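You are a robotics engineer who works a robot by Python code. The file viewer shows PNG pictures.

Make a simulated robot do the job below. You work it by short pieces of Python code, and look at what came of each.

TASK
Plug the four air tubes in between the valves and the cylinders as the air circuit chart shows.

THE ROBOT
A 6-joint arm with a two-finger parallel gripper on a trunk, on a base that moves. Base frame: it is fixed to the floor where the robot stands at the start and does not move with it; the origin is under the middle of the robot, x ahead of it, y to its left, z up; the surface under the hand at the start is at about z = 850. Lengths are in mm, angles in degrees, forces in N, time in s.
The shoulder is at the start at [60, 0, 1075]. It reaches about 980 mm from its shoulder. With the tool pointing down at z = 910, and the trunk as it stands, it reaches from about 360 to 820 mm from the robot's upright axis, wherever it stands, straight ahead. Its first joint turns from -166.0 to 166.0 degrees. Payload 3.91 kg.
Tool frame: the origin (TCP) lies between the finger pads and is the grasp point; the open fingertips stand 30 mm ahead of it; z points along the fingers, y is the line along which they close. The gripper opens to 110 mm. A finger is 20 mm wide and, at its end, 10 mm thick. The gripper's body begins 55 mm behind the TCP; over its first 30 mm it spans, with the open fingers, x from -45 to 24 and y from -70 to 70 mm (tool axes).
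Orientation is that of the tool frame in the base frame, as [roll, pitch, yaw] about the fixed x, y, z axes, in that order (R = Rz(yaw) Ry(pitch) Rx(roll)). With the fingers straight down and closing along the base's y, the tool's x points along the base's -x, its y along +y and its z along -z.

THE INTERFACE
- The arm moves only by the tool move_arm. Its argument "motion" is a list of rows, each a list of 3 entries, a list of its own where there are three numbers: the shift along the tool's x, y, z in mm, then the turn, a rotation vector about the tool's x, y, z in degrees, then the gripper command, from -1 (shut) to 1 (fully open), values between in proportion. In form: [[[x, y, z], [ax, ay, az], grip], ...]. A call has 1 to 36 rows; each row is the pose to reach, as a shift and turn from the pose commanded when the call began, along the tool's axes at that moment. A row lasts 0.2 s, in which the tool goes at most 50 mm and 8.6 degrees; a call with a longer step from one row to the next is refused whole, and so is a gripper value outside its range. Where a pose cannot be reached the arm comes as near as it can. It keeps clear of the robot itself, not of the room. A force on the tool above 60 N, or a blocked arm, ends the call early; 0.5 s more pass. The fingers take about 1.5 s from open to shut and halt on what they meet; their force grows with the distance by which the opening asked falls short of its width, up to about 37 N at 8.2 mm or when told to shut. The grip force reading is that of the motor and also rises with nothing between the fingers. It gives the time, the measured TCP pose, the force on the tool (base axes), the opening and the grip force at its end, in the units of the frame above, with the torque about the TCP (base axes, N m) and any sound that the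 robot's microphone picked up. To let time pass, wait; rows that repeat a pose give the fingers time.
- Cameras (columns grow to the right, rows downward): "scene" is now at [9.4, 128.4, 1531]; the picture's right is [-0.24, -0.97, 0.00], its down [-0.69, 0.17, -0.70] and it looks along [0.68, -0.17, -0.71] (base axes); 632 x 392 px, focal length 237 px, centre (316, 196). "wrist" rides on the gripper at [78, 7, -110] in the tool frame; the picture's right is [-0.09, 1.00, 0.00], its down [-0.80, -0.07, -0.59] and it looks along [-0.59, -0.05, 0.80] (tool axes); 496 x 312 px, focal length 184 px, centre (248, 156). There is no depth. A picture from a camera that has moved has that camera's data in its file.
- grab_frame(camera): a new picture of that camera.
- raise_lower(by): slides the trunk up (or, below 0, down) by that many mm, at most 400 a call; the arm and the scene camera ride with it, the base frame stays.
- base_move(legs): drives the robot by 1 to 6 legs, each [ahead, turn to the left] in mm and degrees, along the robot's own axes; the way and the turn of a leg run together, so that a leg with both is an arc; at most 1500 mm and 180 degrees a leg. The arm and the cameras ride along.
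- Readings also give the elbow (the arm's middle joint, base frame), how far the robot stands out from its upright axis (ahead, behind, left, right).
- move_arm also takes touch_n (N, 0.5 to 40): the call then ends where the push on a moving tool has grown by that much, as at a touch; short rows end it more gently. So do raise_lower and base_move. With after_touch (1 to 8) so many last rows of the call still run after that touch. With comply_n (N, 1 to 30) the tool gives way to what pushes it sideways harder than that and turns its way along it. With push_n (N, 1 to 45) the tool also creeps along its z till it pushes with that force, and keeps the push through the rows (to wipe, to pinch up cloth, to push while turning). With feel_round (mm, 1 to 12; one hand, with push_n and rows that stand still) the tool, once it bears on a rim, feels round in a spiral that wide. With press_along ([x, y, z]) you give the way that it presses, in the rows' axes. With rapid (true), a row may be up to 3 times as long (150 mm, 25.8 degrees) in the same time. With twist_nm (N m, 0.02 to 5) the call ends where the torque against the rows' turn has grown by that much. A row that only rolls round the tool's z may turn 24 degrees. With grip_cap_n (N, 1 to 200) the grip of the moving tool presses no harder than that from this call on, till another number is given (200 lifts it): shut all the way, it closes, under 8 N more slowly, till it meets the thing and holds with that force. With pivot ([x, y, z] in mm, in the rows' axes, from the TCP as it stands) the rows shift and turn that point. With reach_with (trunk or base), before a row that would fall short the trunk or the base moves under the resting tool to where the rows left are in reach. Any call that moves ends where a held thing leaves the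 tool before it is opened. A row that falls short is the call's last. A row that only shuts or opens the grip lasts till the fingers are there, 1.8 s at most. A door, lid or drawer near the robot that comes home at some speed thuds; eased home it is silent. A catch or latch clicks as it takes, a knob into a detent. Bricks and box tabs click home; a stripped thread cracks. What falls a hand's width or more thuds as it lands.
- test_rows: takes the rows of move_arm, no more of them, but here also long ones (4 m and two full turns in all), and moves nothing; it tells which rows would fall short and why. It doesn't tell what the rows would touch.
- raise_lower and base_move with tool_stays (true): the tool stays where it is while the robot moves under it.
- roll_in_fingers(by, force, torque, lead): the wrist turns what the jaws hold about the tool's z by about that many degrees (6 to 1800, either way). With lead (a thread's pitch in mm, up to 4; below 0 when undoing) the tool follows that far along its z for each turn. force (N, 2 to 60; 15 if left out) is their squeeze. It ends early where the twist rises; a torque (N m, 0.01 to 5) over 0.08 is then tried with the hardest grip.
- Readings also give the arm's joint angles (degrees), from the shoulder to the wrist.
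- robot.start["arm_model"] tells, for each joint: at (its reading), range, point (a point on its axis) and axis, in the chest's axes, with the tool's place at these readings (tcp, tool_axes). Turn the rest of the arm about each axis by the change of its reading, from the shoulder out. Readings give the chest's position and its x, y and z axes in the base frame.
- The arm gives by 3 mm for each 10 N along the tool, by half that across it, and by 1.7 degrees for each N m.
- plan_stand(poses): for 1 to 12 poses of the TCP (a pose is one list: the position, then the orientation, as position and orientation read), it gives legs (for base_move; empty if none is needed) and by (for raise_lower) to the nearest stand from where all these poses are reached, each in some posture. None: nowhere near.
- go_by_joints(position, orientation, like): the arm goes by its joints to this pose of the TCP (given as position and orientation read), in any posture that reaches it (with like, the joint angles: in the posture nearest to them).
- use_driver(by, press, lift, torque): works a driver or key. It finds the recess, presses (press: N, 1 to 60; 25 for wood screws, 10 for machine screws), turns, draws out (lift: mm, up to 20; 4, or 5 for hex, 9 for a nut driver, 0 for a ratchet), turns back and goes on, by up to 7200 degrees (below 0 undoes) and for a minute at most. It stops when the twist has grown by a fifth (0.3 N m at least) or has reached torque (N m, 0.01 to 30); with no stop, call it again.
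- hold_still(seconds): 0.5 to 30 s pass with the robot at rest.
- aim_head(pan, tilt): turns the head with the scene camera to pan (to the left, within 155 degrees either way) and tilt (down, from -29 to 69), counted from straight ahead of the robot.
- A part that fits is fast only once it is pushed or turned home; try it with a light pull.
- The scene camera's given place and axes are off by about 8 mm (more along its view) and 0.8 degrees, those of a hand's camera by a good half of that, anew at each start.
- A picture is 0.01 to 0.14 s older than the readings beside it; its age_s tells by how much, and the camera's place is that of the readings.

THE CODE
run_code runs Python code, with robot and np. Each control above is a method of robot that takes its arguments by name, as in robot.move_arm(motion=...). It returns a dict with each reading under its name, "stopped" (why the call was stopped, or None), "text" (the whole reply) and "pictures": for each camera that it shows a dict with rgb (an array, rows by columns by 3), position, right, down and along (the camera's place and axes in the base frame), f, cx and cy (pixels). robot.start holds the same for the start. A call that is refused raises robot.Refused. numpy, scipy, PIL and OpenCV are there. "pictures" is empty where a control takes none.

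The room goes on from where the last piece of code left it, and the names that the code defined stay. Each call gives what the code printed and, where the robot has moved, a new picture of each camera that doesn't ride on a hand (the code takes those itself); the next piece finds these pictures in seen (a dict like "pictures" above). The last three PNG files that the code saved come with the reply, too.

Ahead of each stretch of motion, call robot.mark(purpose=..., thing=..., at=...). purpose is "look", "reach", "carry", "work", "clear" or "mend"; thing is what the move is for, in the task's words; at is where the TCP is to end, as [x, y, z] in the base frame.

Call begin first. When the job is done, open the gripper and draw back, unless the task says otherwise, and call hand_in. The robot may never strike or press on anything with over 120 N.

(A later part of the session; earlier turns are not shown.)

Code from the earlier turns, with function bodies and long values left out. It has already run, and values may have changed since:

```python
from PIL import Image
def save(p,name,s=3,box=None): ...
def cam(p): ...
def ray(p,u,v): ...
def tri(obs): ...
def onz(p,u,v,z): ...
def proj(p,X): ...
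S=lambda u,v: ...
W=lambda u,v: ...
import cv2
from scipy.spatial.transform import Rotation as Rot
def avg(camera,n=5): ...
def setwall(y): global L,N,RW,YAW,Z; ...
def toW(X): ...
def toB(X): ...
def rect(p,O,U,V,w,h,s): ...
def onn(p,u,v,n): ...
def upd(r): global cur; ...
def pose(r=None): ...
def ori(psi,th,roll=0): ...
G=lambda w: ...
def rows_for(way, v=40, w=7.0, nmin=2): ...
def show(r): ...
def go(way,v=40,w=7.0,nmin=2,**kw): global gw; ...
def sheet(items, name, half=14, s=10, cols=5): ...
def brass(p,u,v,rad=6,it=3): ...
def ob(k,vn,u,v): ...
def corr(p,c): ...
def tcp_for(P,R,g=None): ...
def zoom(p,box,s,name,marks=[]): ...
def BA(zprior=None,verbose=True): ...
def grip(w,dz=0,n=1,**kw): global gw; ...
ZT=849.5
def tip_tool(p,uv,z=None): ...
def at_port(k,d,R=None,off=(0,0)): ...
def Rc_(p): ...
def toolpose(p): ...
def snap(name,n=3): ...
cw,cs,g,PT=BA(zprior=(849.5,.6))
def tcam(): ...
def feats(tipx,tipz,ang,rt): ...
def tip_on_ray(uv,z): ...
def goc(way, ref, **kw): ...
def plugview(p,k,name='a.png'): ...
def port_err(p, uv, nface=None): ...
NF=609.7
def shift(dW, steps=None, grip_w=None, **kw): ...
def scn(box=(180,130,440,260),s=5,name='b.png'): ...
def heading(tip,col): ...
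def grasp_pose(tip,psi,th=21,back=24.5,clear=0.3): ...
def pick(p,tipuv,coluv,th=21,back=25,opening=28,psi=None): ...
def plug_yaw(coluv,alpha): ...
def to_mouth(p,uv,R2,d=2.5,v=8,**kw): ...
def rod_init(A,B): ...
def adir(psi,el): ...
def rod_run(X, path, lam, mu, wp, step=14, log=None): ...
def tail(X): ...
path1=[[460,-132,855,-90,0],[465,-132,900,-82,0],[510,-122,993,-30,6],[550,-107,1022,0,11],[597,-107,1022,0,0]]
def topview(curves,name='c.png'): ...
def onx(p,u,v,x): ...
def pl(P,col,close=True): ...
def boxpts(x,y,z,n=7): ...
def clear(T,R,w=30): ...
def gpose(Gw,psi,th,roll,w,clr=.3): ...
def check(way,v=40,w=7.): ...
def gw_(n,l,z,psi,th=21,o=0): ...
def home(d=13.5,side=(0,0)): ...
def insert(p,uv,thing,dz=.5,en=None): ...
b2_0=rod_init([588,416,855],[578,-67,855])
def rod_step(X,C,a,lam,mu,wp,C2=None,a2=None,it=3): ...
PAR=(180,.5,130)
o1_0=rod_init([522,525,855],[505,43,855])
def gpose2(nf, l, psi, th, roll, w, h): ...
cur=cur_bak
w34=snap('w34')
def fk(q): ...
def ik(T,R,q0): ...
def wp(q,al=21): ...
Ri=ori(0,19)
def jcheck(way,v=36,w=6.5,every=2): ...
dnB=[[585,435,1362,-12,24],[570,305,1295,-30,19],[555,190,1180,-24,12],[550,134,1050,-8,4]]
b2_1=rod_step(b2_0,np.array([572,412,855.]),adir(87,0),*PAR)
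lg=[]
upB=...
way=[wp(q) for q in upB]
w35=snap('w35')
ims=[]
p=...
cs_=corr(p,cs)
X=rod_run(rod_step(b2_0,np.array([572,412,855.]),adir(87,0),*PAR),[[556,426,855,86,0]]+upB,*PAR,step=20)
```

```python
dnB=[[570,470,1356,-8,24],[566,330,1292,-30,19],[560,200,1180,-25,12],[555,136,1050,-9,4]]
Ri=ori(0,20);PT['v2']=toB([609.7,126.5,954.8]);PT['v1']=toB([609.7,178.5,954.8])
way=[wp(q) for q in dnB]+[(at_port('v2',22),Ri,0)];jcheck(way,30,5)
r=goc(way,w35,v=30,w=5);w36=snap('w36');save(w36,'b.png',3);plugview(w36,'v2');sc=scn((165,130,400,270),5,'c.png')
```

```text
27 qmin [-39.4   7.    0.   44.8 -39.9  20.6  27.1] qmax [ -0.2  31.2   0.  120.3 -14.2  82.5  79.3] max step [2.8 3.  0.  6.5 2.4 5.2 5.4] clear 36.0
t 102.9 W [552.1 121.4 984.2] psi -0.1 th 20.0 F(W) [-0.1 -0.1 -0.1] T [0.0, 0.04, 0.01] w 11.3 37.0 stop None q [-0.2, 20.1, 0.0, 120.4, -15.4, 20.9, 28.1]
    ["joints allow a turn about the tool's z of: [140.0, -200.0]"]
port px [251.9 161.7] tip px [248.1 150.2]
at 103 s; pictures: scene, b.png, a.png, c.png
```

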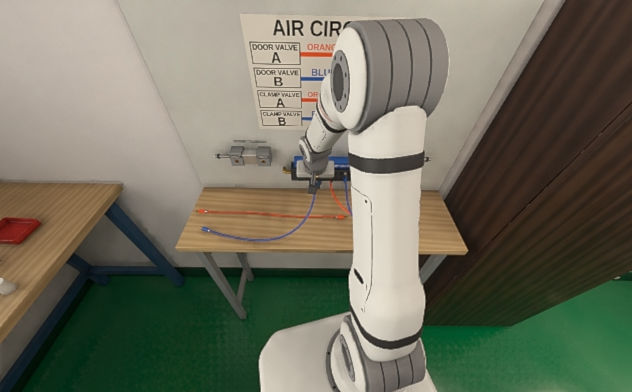

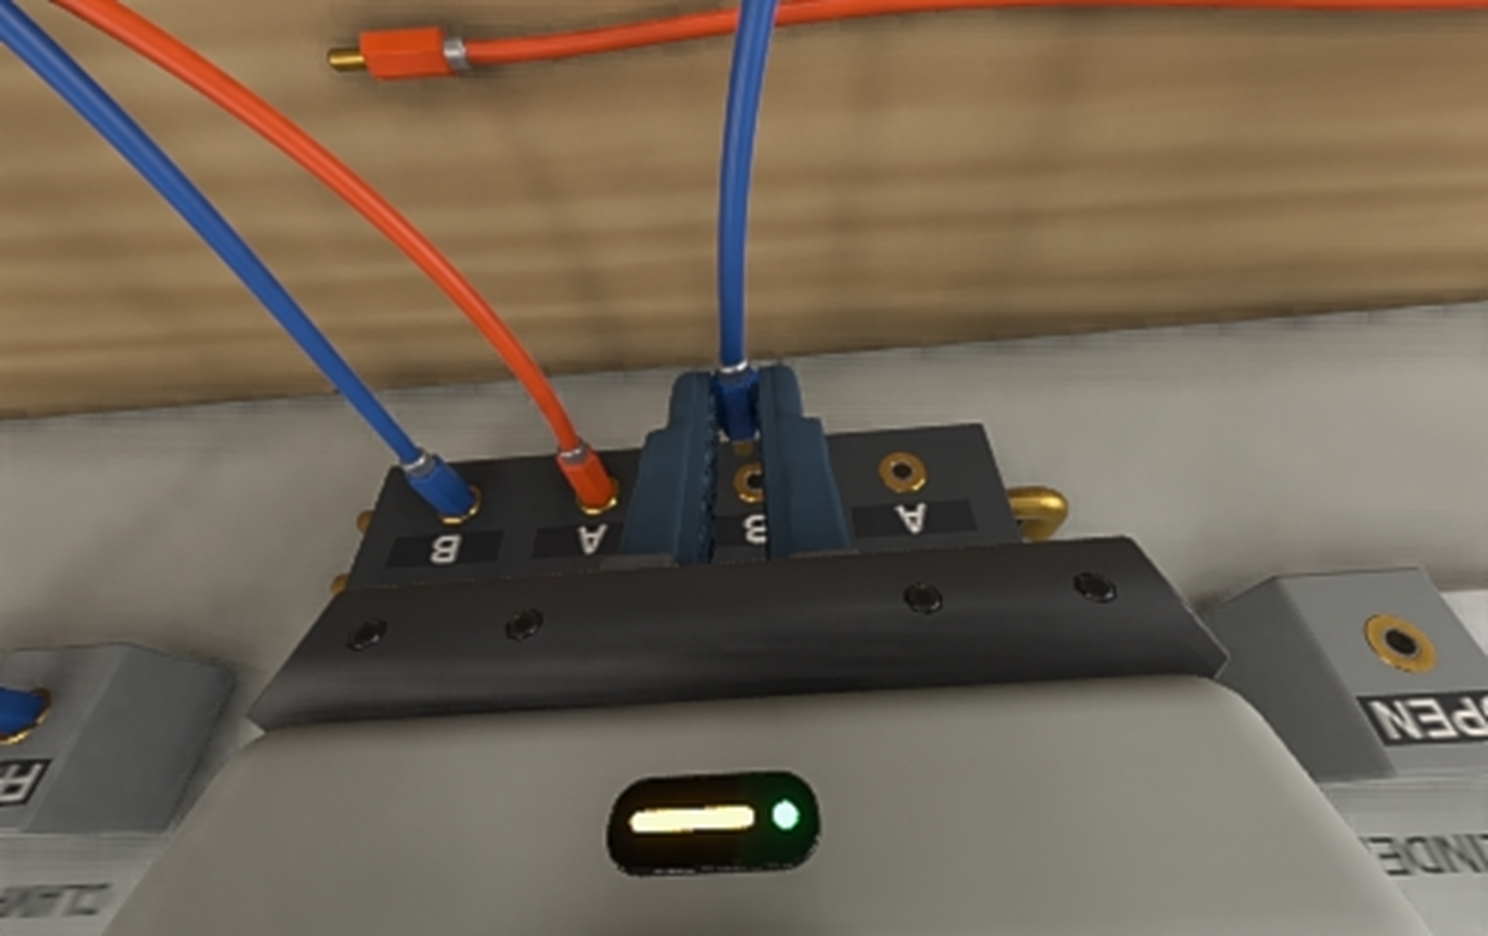

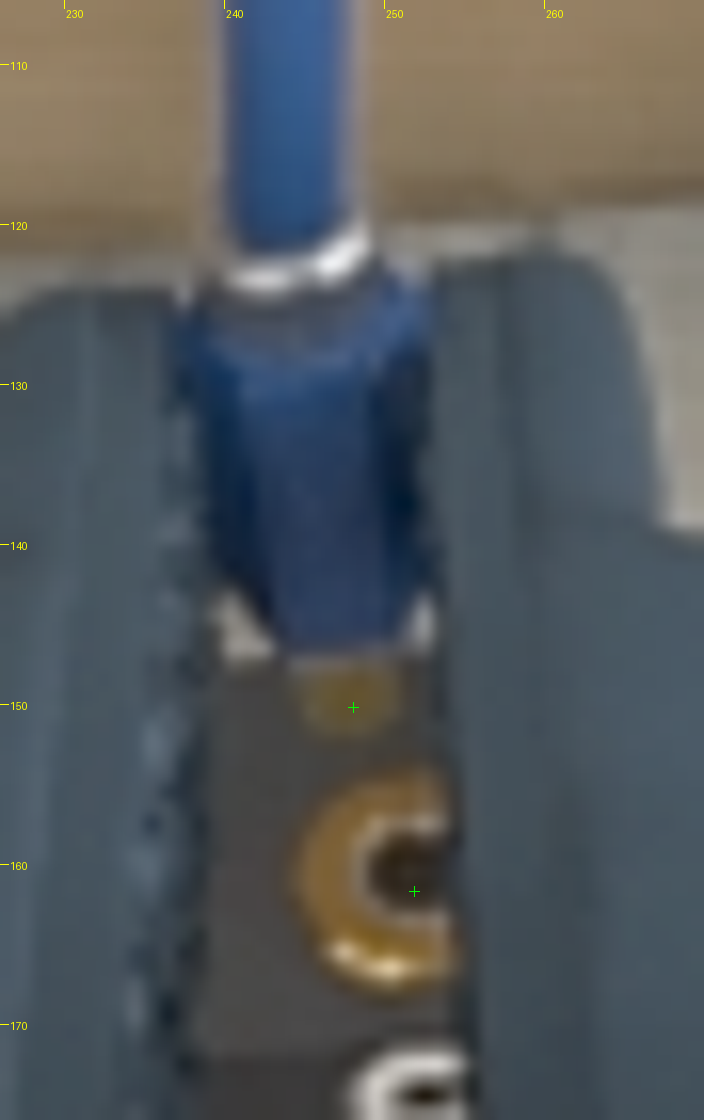

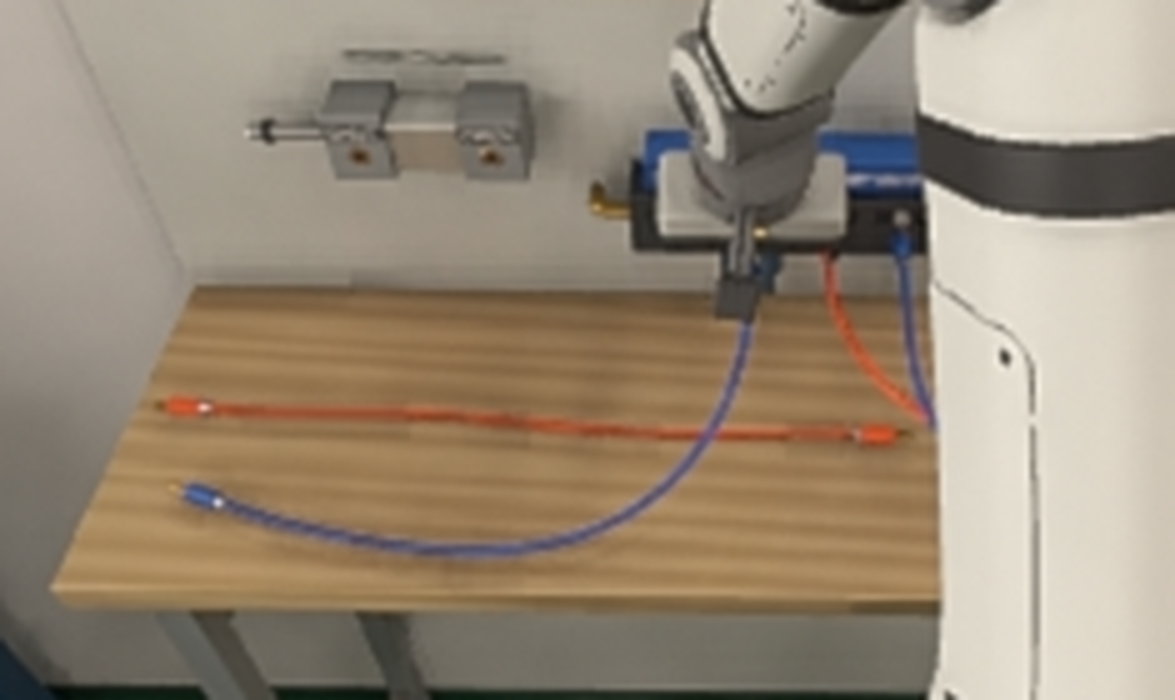

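```python
c=corr(w36,cw);print('OPEN',onn(c,*brass(w36,1400/3,642/3,rad=15),609.7),'v1',onn(c,*brass(w36,902/3,472/3,rad=11),609.7))
TIP=tip_on_ray((247.9,149.9),36.8);yw=plug_yaw((244.0,119.3),21)[0];print(TIP,yw)
r=to_mouth(w36,(252.1,160.4),ori(-yw,21));w37=snap('w37');plugview(w37,'v2')
```

```text
OPEN [ 609.7  304.4 1021.8] v1 [609.7 179.3 953.9]
[-22.3   0.2  36.8] -0.16306106280607616
port [609.7 126.8 953.2]
t 104.5 W [574.3 125.8 980. ] psi 0.2 th 21.0 F(W) [ 0.1 -0.3  0.8] T [-0.02, -0.01, -0.03] w 11.3 36.9 stop None q [0.5, 22.6, 0.0, 117.2, -14.0, 20.3, 25.9]
    ["joints allow a turn about the tool's z of: [140.0, -200.0]"]
port px [248.5 150.7] tip px [247.9 149.9]
at 105 s; pictures: scene, a.png
```

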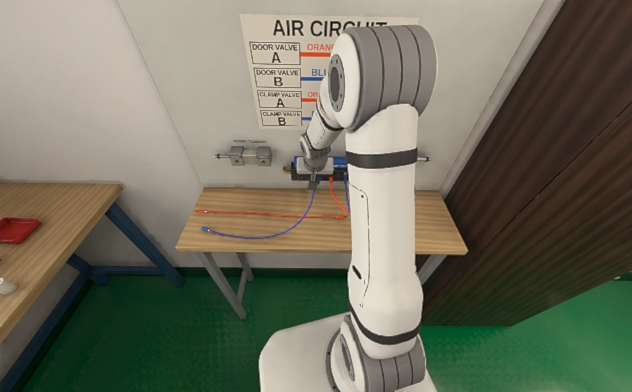

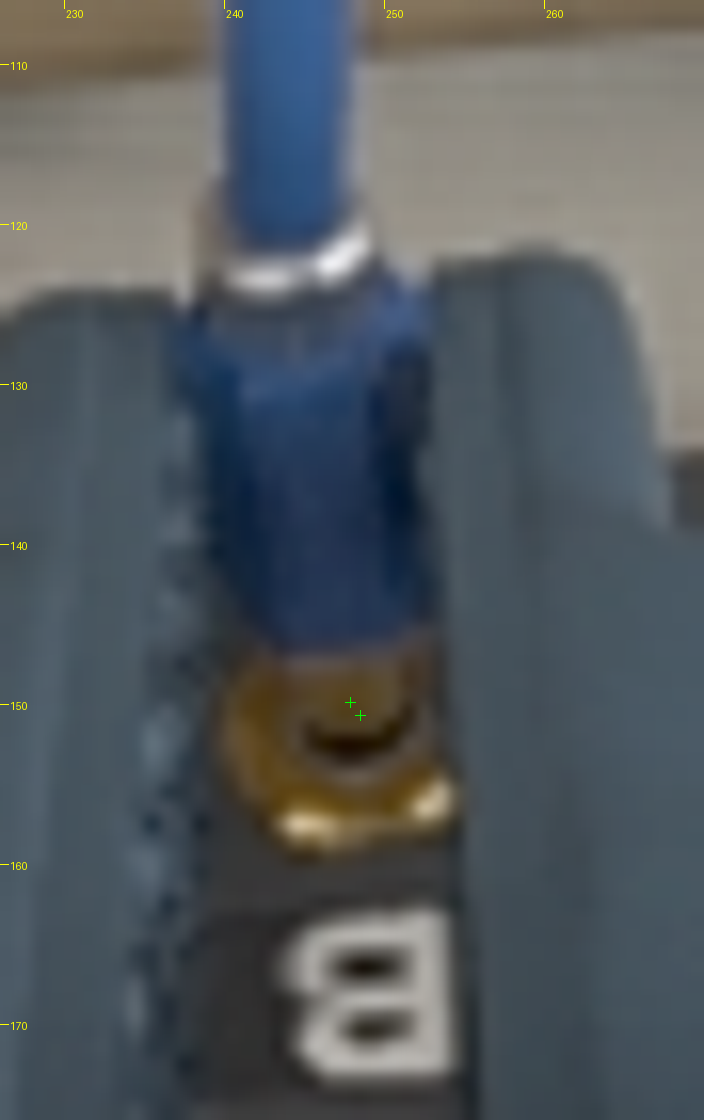

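```python
def insert(p,uv,thing,dz=.3):
    print('raw err',port_err(p,uv));tn=toW(p['tp']+p['tR']@TIP)[0]
    e=port_err(p,uv,tn+0.5*(NF-tn)+1.5);print('err',e);e[2]+=dz
    robot.mark(purpose='work',thing=thing,at=(pose()[0]+toB(e+[11,0,0])).tolist())
    r=shift([e-[min(1.5,e[0]/2),0,0],e+[5.5,0,0]],[1,3],touch_n=7)
    if r['stopped'] or toW(r['ft_force'])[0]<-5.5: print('did not enter freely');return False
    return home()
ok=insert(w37,(248.3,150.7),'blue tube plug into door valve port B');w38=snap('w38');plugview(w38,'v2');sc=scn((165,130,400,270),5,'c.png')
```

```text
raw err [0.3 0.3 0.8]
err [ 1.6  0.3 -0.1]
t 105.9 W [576.4 126.7 980.9] psi -0.1 th 21.0 F(W) [-0.4 -2.7  2.9] T [-0.07, -0.05, -0.11] w 11.3 36.9 stop stopped in row 4: the force on the tool changed by as much as was asked; the commanded pose now lies on the row's line, as far along as the tool got q [0.3, 22.8, 0.0, 116.6, -14.9, 20.8, 27.2]
    ["joints allow a turn about the tool's z of: [140.0, -200.0]", "stopped in row 4: the force on the tool changed by as much as was asked; the commanded pose now lies on the row's line, as far along as the tool got"]
did not enter freely
port px [248.4 149. ] tip px [247.9 149.9]
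at 106 s; pictures: scene, a.png, c.png
```

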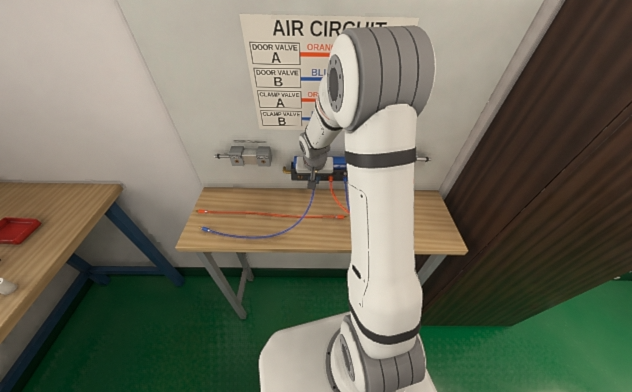

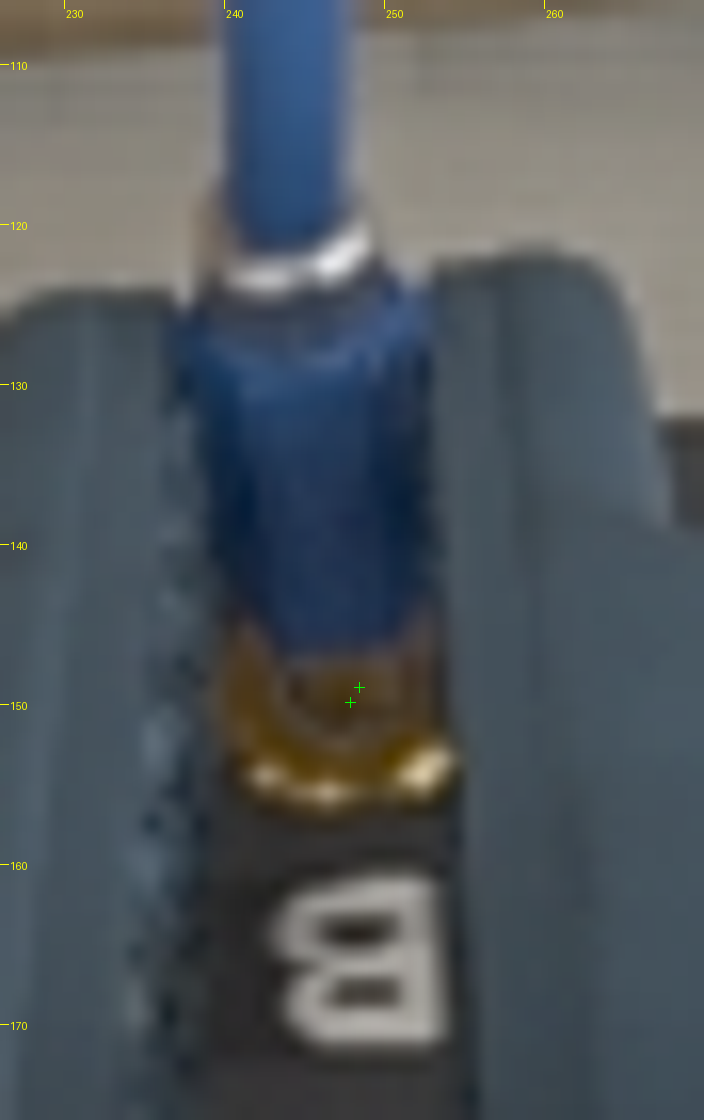

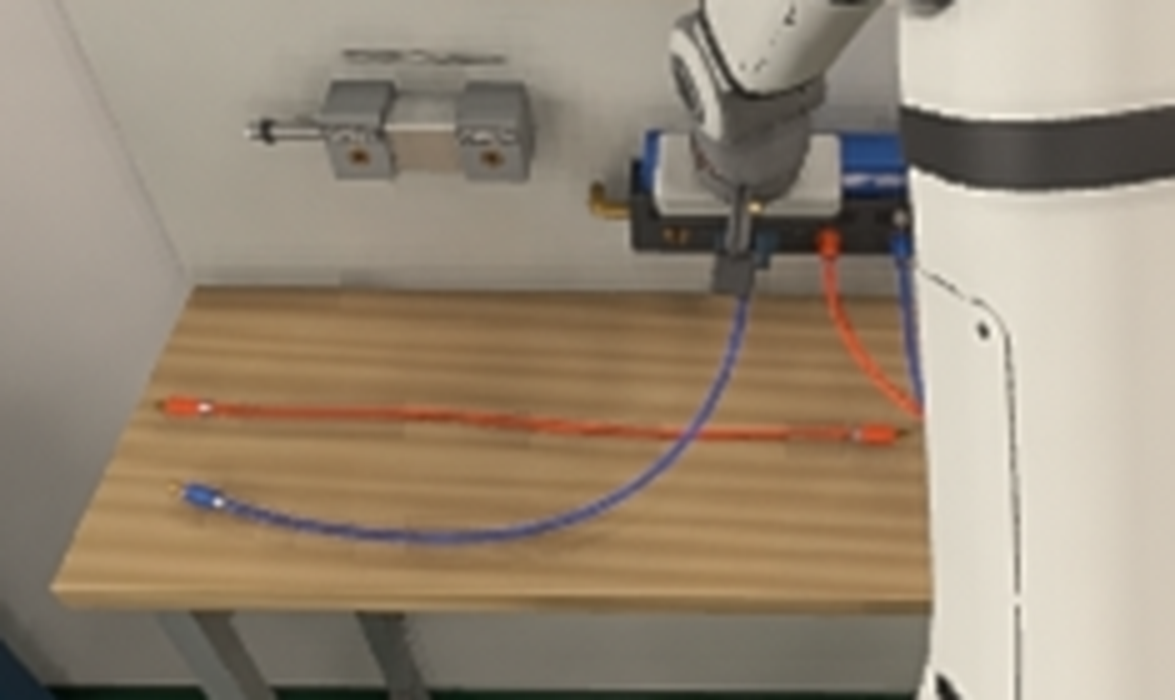

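```python
r=shift([[0.5,-.8,1.0],[6,-.8,1.0]],[1,3],touch_n=9)
if not r['stopped']: ok=home(13)
w39=snap('w39');plugview(w39,'v2')
```

```text
t 107.0 W [579.1 125.  981.9] psi 0.2 th 20.6 F(W) [-5.1 -2.7 -0.3] T [-0.04, 0.16, -0.12] w 11.3 37.2 stop None q [0.6, 23.1, 0.0, 115.9, -12.8, 21.3, 24.7]
    ["joints allow a turn about the tool's z of: [150.0, -190.0]"]
t 108.5 W [588.7 125.3 982.2] psi 0.1 th 20.2 F(W) [-14.5  -2.9   0.3] T [0.0, 0.3, -0.08] w 11.3 36.4 stop None q [1.0, 24.3, 0.0, 113.9, -11.7, 22.6, 23.3]
    ["joints allow a turn about the tool's z of: [150.0, -190.0]", 'heard: snap']
t 109.6 W [587.7 125.5 980.9] psi 0.1 th 21.2 F(W) [ 3.4 -3.1 -0.3] T [-0.13, -0.06, -0.09] w 11.3 37.1 stop None q [0.8, 23.7, 0.0, 115.1, -13.1, 20.9, 24.8]
    ['mean force: [2.41, -4.29, 0.32]', "joints allow a turn about the tool's z of: [150.0, -190.0]"]
port px [247.4 141.7] tip px [247.9 149.9]
at 110 s; pictures: scene, a.png
```

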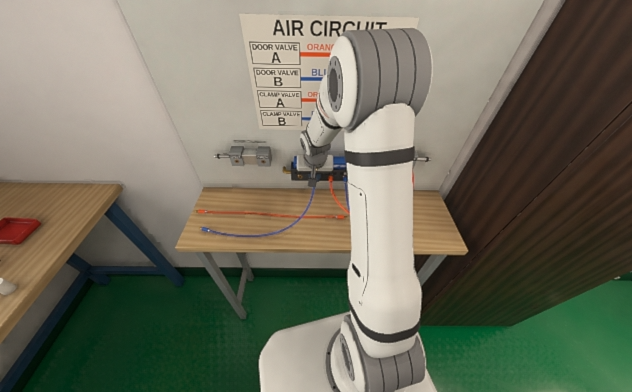

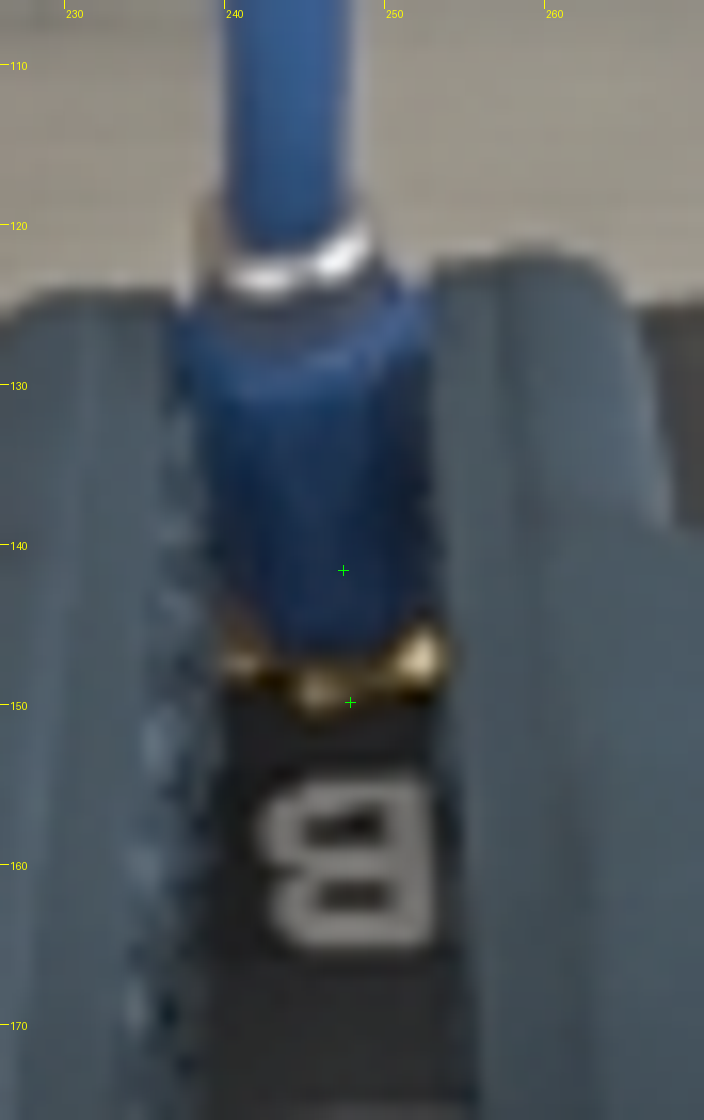

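```python
r=shift([[-1.6,-1,0],[-1.6,-1,0]],[1,2])
if toW(r['mean force'])[0]>4:
    robot.mark(purpose='clear',thing='blue tube plug in door valve port B',at=(pose()[0]+40*Z-25*N).tolist())
    r=shift([[2.5,-.5,0]],[1],grip_w=28);gw=28
    T,Rg,a=grasp_pose(toB([522.5,561.5,855]),88.6,21,25);p0,R0=pose()
    way=[(p0+38*Z-28*N,R0,28),(toB([525,290,1030]),ori(38,21),30),(toB([520,470,975]),ori(78,21),30),(T+36*Z-6*a,Rg,30)]
    if check(way)>3:
        robot.mark(purpose='reach',thing='last orange tube, left plug',at=T.tolist())
        r=go(way);w40=snap('w40');zoom(w40,(215,80,275,140),14,'b.png');save(w40,'a.png',2)
```

```text
t 110.3 W [587.6 125.4 980.9] psi 0.3 th 21.4 F(W) [ 8.9 -1.1 -2.8] T [-0.09, -0.15, -0.05] w 11.3 36.8 stop None q [0.9, 23.6, 0.0, 115.3, -13.0, 20.6, 24.5]
    ['mean force: [7.15, -3.29, -1.69]', "joints allow a turn about the tool's z of: [150.0, -190.0]"]
t 111.1 W [585.9 124.2 982.5] psi 0.2 th 20.9 F(W) [ 0.1 -0.7  0.2] T [0.03, -0.01, 0.04] w 28.3 0.1 stop None q [1.0, 23.6, 0.0, 115.1, -12.1, 21.2, 23.6]
    ["joints allow a turn about the tool's z of: [150.0, -190.0]"]
17 [(20.1, 'fing', 'block'), (32.0, 'fing', 'block'), (33.1, 'fing', 'block'), (36.0, 'fing', 'block'), (40.4, 'fing', 'block'), (45.7, 'fing', 'block'), (59.1, 'fing', 'lcyl'), (53.4, 'fing', 'lcyl'), (52.3, 'body', 'lcyl'), (47.2, 'body', 'lcyl'), (39.9, 'body', 'lcyl'), (32.7, 'body', 'lcyl'), (36.9, 'body', 'lcyl'), (41.5, 'body', 'lcyl'), (41.5, 'body', 'lcyl'), (44.2, 'body', 'lcyl'), (46.5, 'body', 'lrod')]
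every row is in reach
t 115.0 W [520.7 517.7 917.2] psi 88.6 th 21.1 F(W) [-0.5 -0.4 -0.2] T [-0.02, -0.01, 0.01] w 30.4 0.1 stop None q [-28.7, 47.9, 0.0, 81.7, 24.8, 38.1, -63.6]
    ["joints allow a turn about the tool's z of: [230.0, -110.0]"]
at 115 s; pictures: scene, b.png, a.png
```

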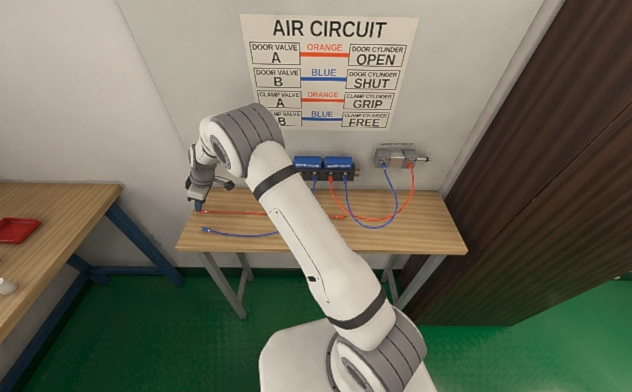

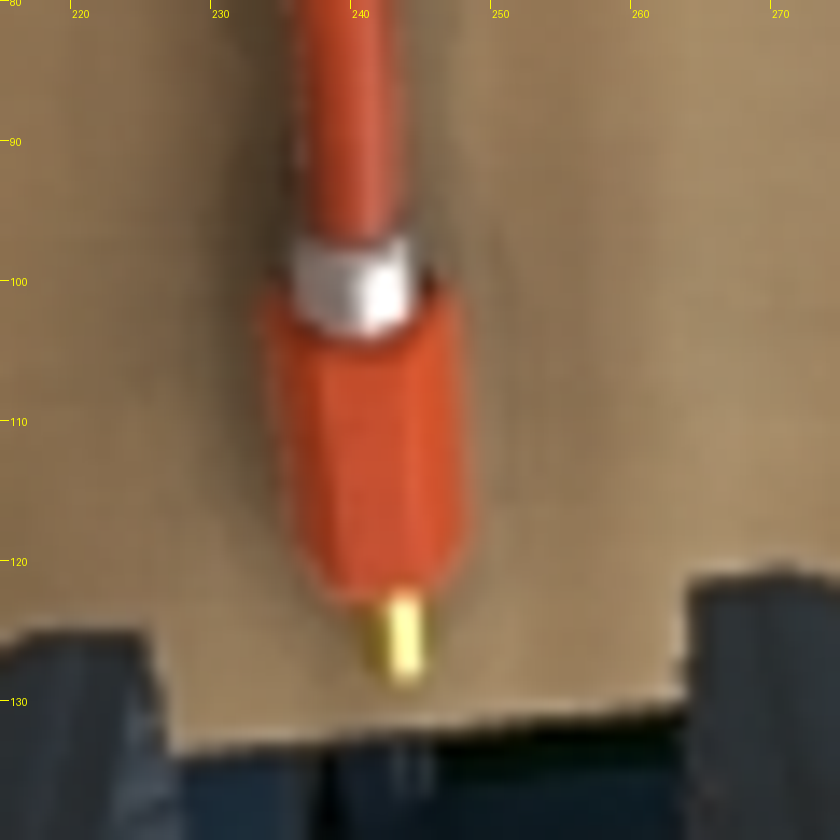

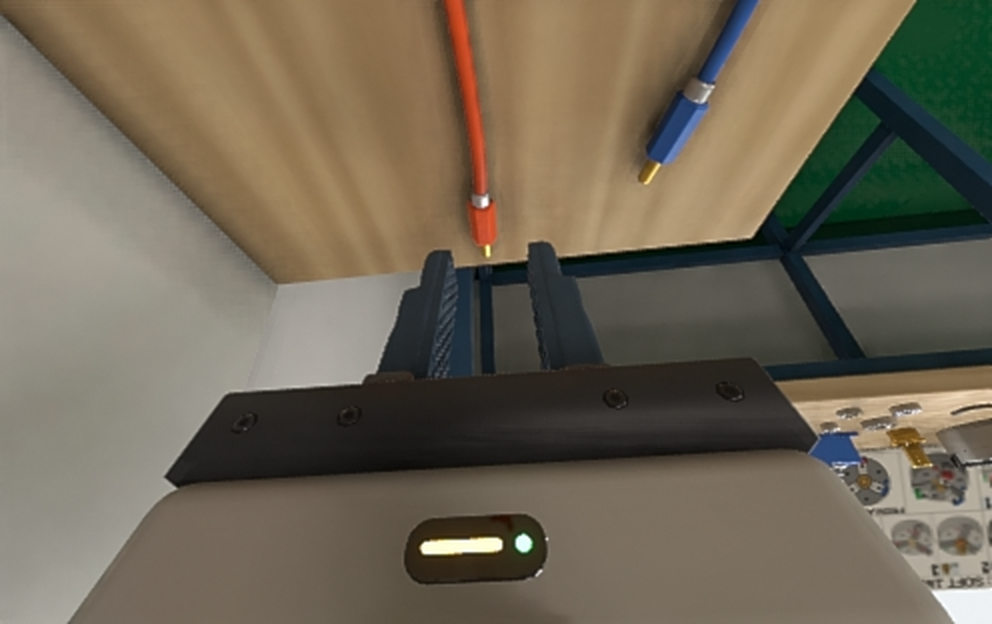

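```python
c=corr(w40,cw);b2t,b2c=onz(c,323,89.5,855),onz(c,350,44,855);print('blue free',toW(b2t),toW(b2c),heading(b2t,b2c),'edge',toW(onz(c,244,132.3,ZT)))
r=pick(w40,(243.6,127.3),(240.2,98.8),back=25.5)
r=grip(0);w41=snap('w41');plugview(w41,'v1')
```

```text
blue free [448.2 521.5 855. ] [438.3 483.3 855. ] 75.53019990479942 edge [526.2 576.9 849.5]
psi 87.81077607214611 T [523.7 526.  881.4]
t 117.4 W [525.9 525.8 880.7] psi 87.8 th 21.1 F(W) [-0.4 -0.1  1.2] T [0.02, 0.0, -0.04] w 28.5 0.1 stop stopped in row 8: the force on the tool changed by as much as was asked; the commanded pose now lies on the row's line, as far along as the tool got q [-28.9, 51.7, 0.0, 80.3, 25.9, 35.4, -64.1]
    ["joints allow a turn about the tool's z of: [230.0, -110.0]", "stopped in row 8: the force on the tool changed by as much as was asked; the commanded pose now lies on the row's line, as far along as the tool got"]
t 118.1 W [526.2 525.8 880.7] psi 87.8 th 21.1 F(W) [0.8 0.3 1.3] T [-0.04, -0.02, 0.0] w 11.7 36.1 stop None q [-28.9, 51.8, 0.0, 80.3, 25.8, 35.4, -64.1]
    ['mean force: [0.14, -0.22, 0.93]', "joints allow a turn about the tool's z of: [230.0, -110.0]"]
port px [365.3 265.9] tip px [247.9 149.9]
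at 118 s; pictures: scene, a.png
```

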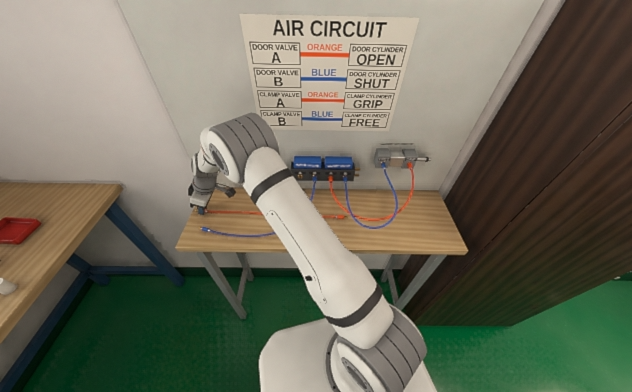

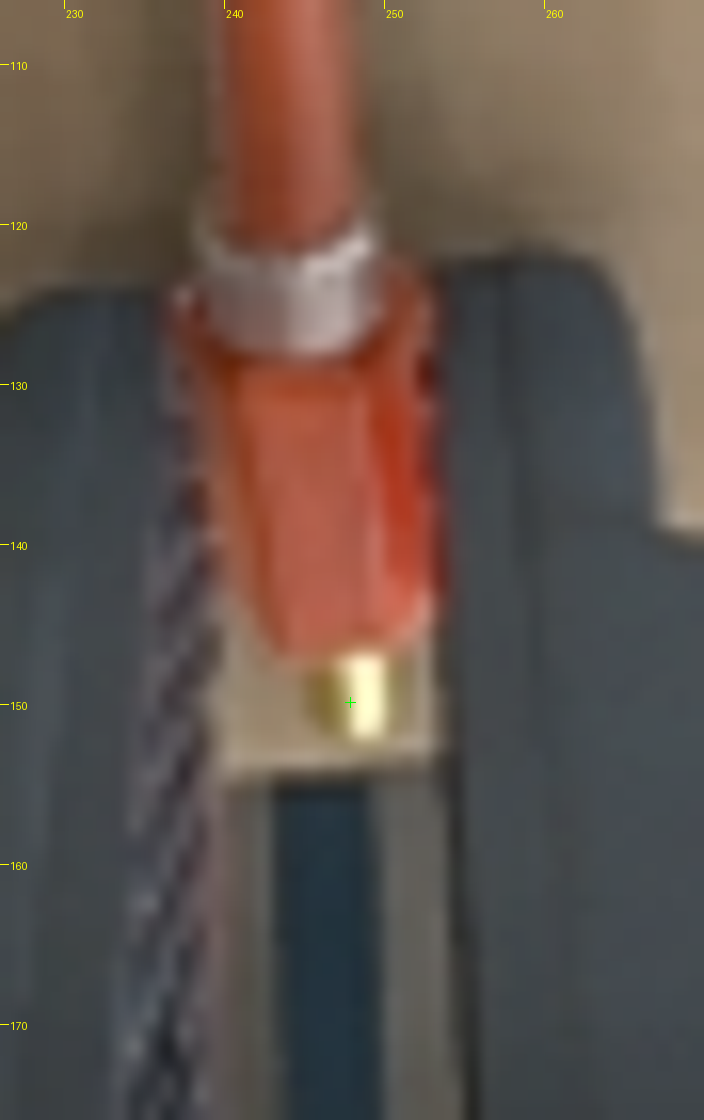

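```python
TIP=tip_on_ray((248.0,150.0),36.8)
upO=[[524,535,900,87,2],[526,532,1100,86,16],[540,520,1290,80,25],[570,500,1374,52,28],[600,470,1380,12,27]]
dnO=[[606,440,1354,-20,24],[600,330,1292,-42,19],[585,225,1180,-32,12],[568,184,1050,-9,4]]
jcheck([wp(q) for q in upO+dnO]+[(at_port('v1',22),Ri,0)],32,5.5)
for par in[(180,.5,130),(165,.5,200),(160,.45,120)]:
    X=rod_run(rod_step(b2_0,np.array([572,412,855.]),adir(87,0),*par),[[556,426,855,86,0]]+upB,*par,step=20);h=X[-1].copy()
    X=rod_run(X,upB[-1:]+dnB+[[565,126,955,0,0],[597,126,955,0,0]],*par,step=12)
    lg=[];Y=rod_run(o1_0,[[524,536,855,88,0]]+upO+dnO+[[565,179,955,0,0],[597,179,955,0,0]],*par,step=14,log=lg)
    print(par,'case1',tail(rod_run(rod_init([460,-116,855],[462,361,855]),path1,*par,step=9)),'hang',h,'blue',tail(X),'orange',[tail(k) for k in lg[-5:]])
```

```text
56 qmin [-36.4  12.3   0.   28.8 -42.1  23.  -68.2] qmax [ -6.5  49.9   0.  117.2  37.5  93.6  83.8] max step [2.  4.1 0.  8.9 6.6 5.9 8.7] clear 31.2
(180, 0.5, 130) case1 ([428.0, 277.0, 853.0], 88, -2) hang [475.1 466.5 872.3] blue ([434.0, 475.0, 854.0], 71, 2) orange [([473.0, 465.0, 865.0], 1, -81), ([466.0, 451.0, 854.0], 56, -19), ([466.0, 455.0, 853.0], 56, 2), ([439.0, 510.0, 854.0], 62, 2), ([421.0, 522.0, 854.0], 73, 2)]
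(165, 0.5, 200) case1 ([443.0, 288.0, 853.0], 89, 0) hang [498.8 473.6 863. ] blue ([482.0, 464.0, 853.0], 58, 1) orange [([495.0, 451.0, 864.0], -4, -70), ([490.0, 437.0, 852.0], 53, -11), ([491.0, 438.0, 853.0], 53, 2), ([491.0, 444.0, 853.0], 42, 1), ([486.0, 452.0, 853.0], 44, 1)]
(160, 0.45, 120) case1 ([437.0, 280.0, 853.0], 89, 1) hang [495.7 472.8 866.6] blue ([471.0, 469.0, 854.0], 61, 1) orange [([491.0, 454.0, 865.0], 2, -69), ([488.0, 440.0, 853.0], 58, -8), ([488.0, 443.0, 854.0], 56, 2), ([478.0, 479.0, 854.0], 49, 1), ([454.0, 502.0, 854.0], 61, 1)]
at 118 s; pictures: none, as the robot has not moved
```

```python
upO=[[524,535,900,87,2],[528,532,1100,86,16],[548,515,1290,80,25],[578,485,1372,50,27],[600,445,1380,0,25],[606,395,1378,-42,23]]
dnO=[[606,372,1350,-60,21],[602,290,1285,-62,17],[588,215,1170,-42,11],[570,184,1050,-10,4]]
jcheck([wp(q) for q in upO+dnO]+[(at_port('v1',22),Ri,0)],32,5.5)
for par in[(180,.5,130),(160,.45,120)]:
    lg=[];Y=rod_run(o1_0,[[524,536,855,88,0]]+upO+dnO+[[565,179,955,0,0],[597,179,955,0,0]],*par,step=14,log=lg)
    print(par,'orange',[(tail(k),k[:,0].min().round()) for k in lg[-7:]])
```

```text
64 qmin [-35.4  19.2   0.  -94.7 -52.9  35.9 -68.2] qmax [ -6.5 122.2   0.   83.7  37.3 137.2  81.8] max step [ 2.5 12.8  0.  25.8  6.4  8.1 12.2] clear 8.5
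(180, 0.5, 130) orange [(([507.0, 481.0, 891.0], 145, -87), np.float64(506.0)), (([527.0, 487.0, 873.0], 162, -87), np.float64(526.0)), (([523.0, 486.0, 865.0], 31, -80), np.float64(510.0)), (([514.0, 476.0, 854.0], 49, -16), np.float64(434.0)), (([514.0, 478.0, 853.0], 51, 2), np.float64(407.0)), (([510.0, 492.0, 854.0], 47, 2), np.float64(388.0)), (([491.0, 513.0, 854.0], 58, 2), np.float64(408.0))]
(160, 0.45, 120) orange [(([526.0, 467.0, 885.0], 142, -89), np.float64(525.0)), (([534.0, 469.0, 872.0], -141, -87), np.float64(533.0)), (([527.0, 468.0, 865.0], 8, -71), np.float64(496.0)), (([521.0, 456.0, 853.0], 52, -6), np.float64(440.0)), (([522.0, 458.0, 854.0], 51, 2), np.float64(407.0)), (([522.0, 470.0, 854.0], 42, 1), np.float64(384.0)), (([505.0, 492.0, 854.0], 51, 1), np.float64(404.0))]
at 118 s; pictures: none, as the robot has not moved
```

```python
upO=[[524,535,900,87,2],[528,532,1100,86,16],[548,520,1290,76,28],[582,505,1382,42,42],[606,490,1394,5,52]]
dnO=[[607,480,1368,-4,52],[602,345,1305,-26,36],[588,222,1180,-28,16],[570,184,1050,-9,4]]
jcheck([wp(q) for q in upO+dnO]+[(at_port('v1',22),Ri,0)],32,5.5)
for par in[(180,.5,130),(160,.45,120)]:
    lg=[];Y=rod_run(o1_0,[[524,536,855,88,0]]+upO+dnO+[[565,179,955,0,0],[597,179,955,0,0]],*par,step=14,log=lg)
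    print(par,'orange',[(tail(k),int(k[:,0].min()),int(k[:,2].min())) for k in lg[-8:]])
```

```text
54 qmin [-41.3  11.8   0.   66.2 -71.1  23.  -68.2] qmax [ -6.5  49.9   0.  117.2  37.7  72.7  86.1] max step [ 2.6  2.3  0.   4.4 15.1  5.8 16.4] clear 33.2
(180, 0.5, 130) orange [(([510.0, 441.0, 876.0], -139, -88), 509, 855), (([526.0, 480.0, 879.0], -160, -88), 525, 858), (([524.0, 481.0, 869.0], -38, -88), 522, 849), (([518.0, 473.0, 862.0], 47, -56), 473, 846), (([514.0, 467.0, 854.0], 54, -15), 437, 848), (([514.0, 469.0, 853.0], 52, 2), 405, 851), (([506.0, 492.0, 854.0], 47, 2), 386, 851), (([488.0, 513.0, 854.0], 58, 2), 406, 851)]
(160, 0.45, 120) orange [(([522.0, 449.0, 874.0], -132, -89), 521, 854), (([541.0, 484.0, 877.0], -167, -89), 540, 857), (([539.0, 484.0, 869.0], -6, -85), 529, 849), (([533.0, 474.0, 862.0], 53, -47), 483, 847), (([531.0, 470.0, 853.0], 59, -7), 456, 850), (([532.0, 472.0, 854.0], 55, 2), 417, 851), (([533.0, 480.0, 854.0], 43, 1), 392, 851), (([524.0, 491.0, 854.0], 47, 1), 410, 851)]
at 118 s; pictures: none, as the robot has not moved
```

```python
upO=[[524,535,900,87,2],[528,532,1100,86,16],[548,520,1290,76,28],[582,500,1385,42,42],[604,490,1402,5,52]]
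way=[wp(q) for q in upO];jcheck(way,32,5.5);print(robot.test_rows(motion=rows_for(way,32,5.5))['text'])
robot.mark(purpose='carry',thing='orange tube out from under the loops, to door valve port A',at=at_port('v1',-10).tolist())
r=goc(way,w41,v=32,w=5.5);w42=snap('w42',1);plugview(w42,'v1')
ims=[]
for i in range(6):
    p=robot.grab_frame(camera='scene')['pictures']['scene'];ims.append(cv2.resize(p['rgb'][165:245,175:265],None,fx=5,fy=5,interpolation=cv2.INTER_CUBIC))
Image.fromarray(np.vstack([np.hstack(ims[:3]),np.hstack(ims[3:])])).save('b.png')
```

```text
32 qmin [-40.2  14.4   0.   66.8 -67.7  26.9 -68.2] qmax [-22.4  49.9   0.   83.7  37.7  51.9  75.3] max step [ 1.7  2.2  0.   2.4 13.6  4.1 14.7] clear 44.8
every row is in reach
t 125.0 W [ 576.   491.1 1409.9] psi 4.7 th 73.5 F(W) [ 0.5 -0.6 -0.2] T [0.02, -0.04, 0.02] w 11.6 36.6 stop None q [-40.6, 22.8, 0.0, 67.1, -68.9, 51.9, 76.6]
    ["joints allow a turn about the tool's z of: [90.0, -240.0]"]
port px [22011.9 24996.8] tip px [248. 150.]
at 126 s; pictures: scene, a.png, b.png
```

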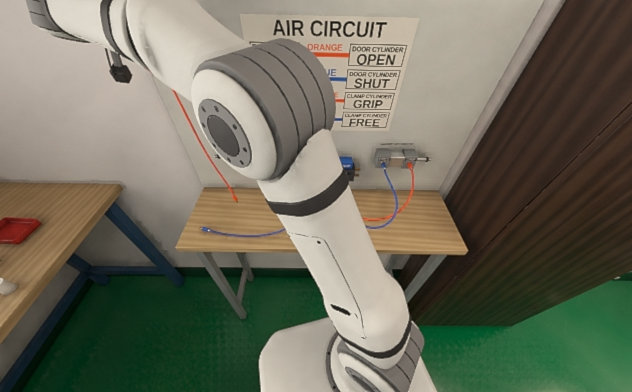

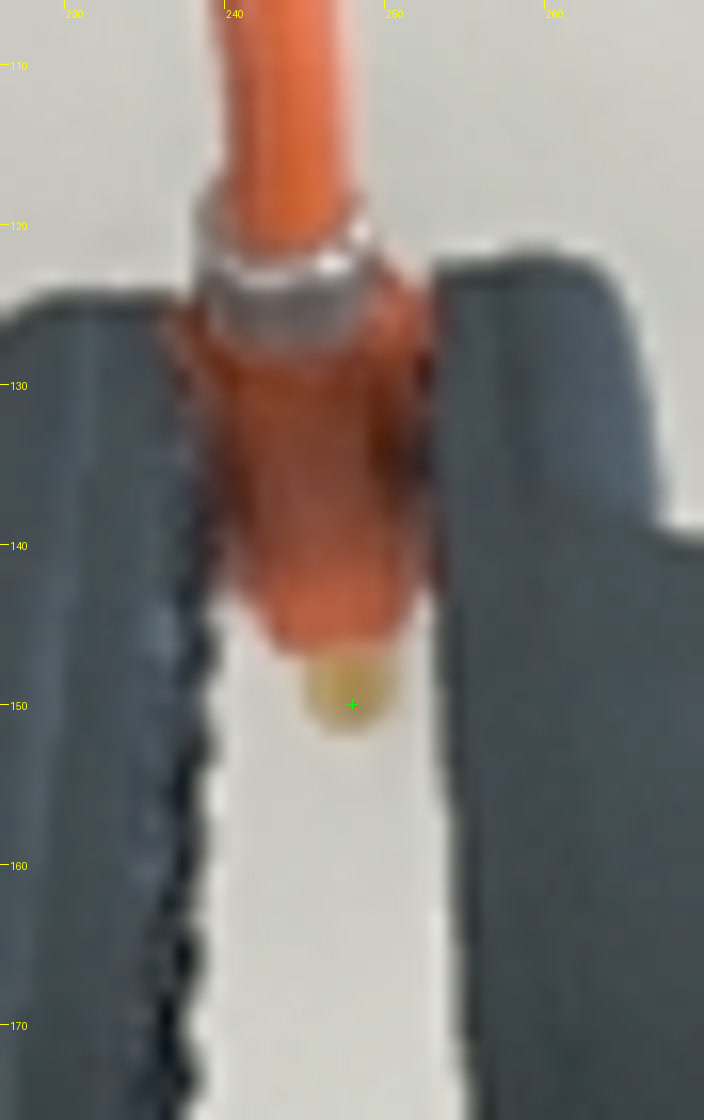

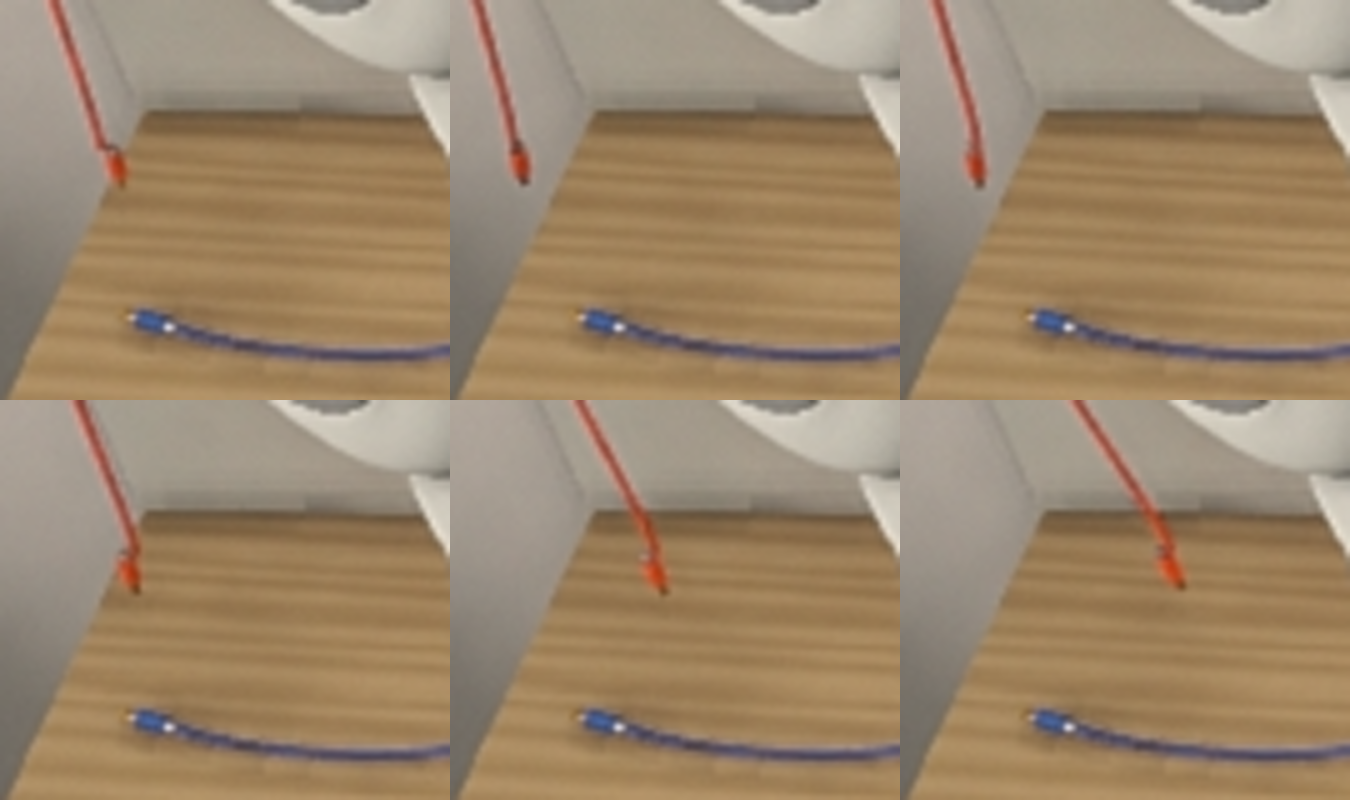

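```python
r=goc([wp([604,458,1362,-5,50])],w42,v=9,w=2)
ims=[]
for i in range(3):
    p=robot.grab_frame(camera='scene')['pictures']['scene'];ims.append(cv2.resize(p['rgb'][165:245,175:265],None,fx=5,fy=5,interpolation=cv2.INTER_CUBIC))
Image.fromarray(np.hstack(ims)).save('b.png');w43=snap('w43',1)
```

```text
t 130.4 W [ 575.8  462.1 1372.8] psi -4.7 th 70.6 F(W) [ 0.1  0.8 -0.2] T [-0.02, -0.02, -0.02] w 11.6 37.2 stop None q [-40.5, 23.8, 0.0, 69.6, -69.7, 61.0, 82.7]
    ["joints allow a turn about the tool's z of: [90.0, -250.0]"]
at 131 s; pictures: scene, b.png
```

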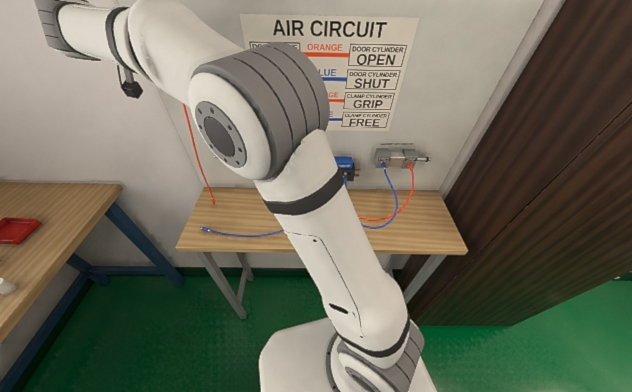

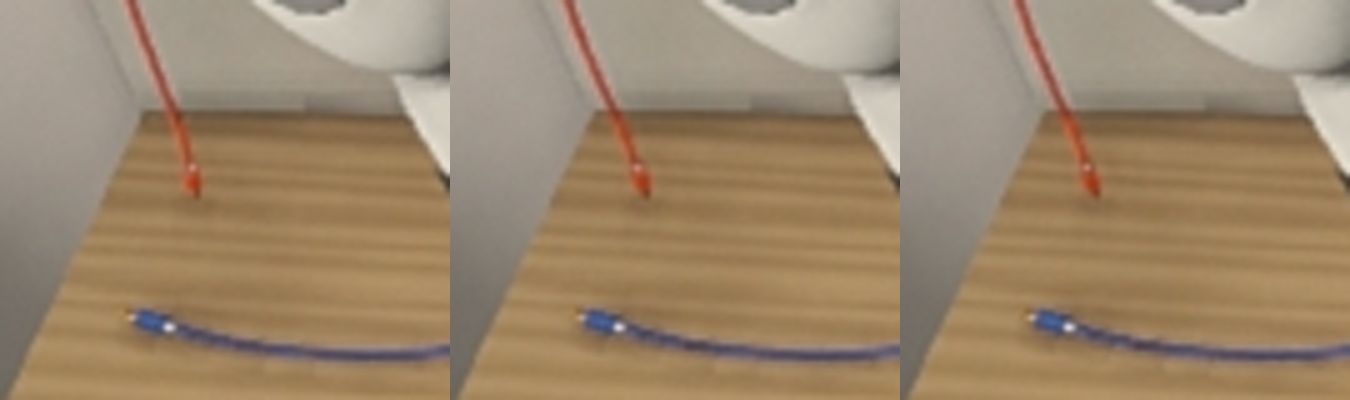

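```python
print(toW(onz(corr(p,cs),214.6,204.3,ZT)))
dnO=[[600,335,1305,-26,36],[588,220,1180,-28,16],[570,184,1050,-9,4]]
way=[wp(q) for q in dnO]+[(at_port('v1',22),Ri,0)];jcheck(way,30,5)
r=goc(way,w43,v=30,w=5);w44=snap('w44');plugview(w44,'v1');sc=scn((165,130,400,270),5,'c.png')
```

```text
[563.9 507.9 849.5]
21 qmin [-40.   11.8   0.   70.1 -68.1  23.   36.5] qmax [ -6.5  23.2   0.  117.2 -18.2  72.3  86.2] max step [2.8 2.  0.  4.4 3.6 5.7 6.7] clear 33.3
t 135.7 W [556.7 176.8 978.7] psi -0.1 th 20.6 F(W) [-0.1 -0.   0.3] T [-0.02, 0.02, 0.01] w 11.6 37.1 stop None q [-6.4, 22.7, 0.0, 117.3, -19.5, 22.0, 37.7]
    ["joints allow a turn about the tool's z of: [130.0, -210.0]"]
port px [249.9 162.9] tip px [248. 150.]
at 137 s; pictures: scene, a.png, c.png
```

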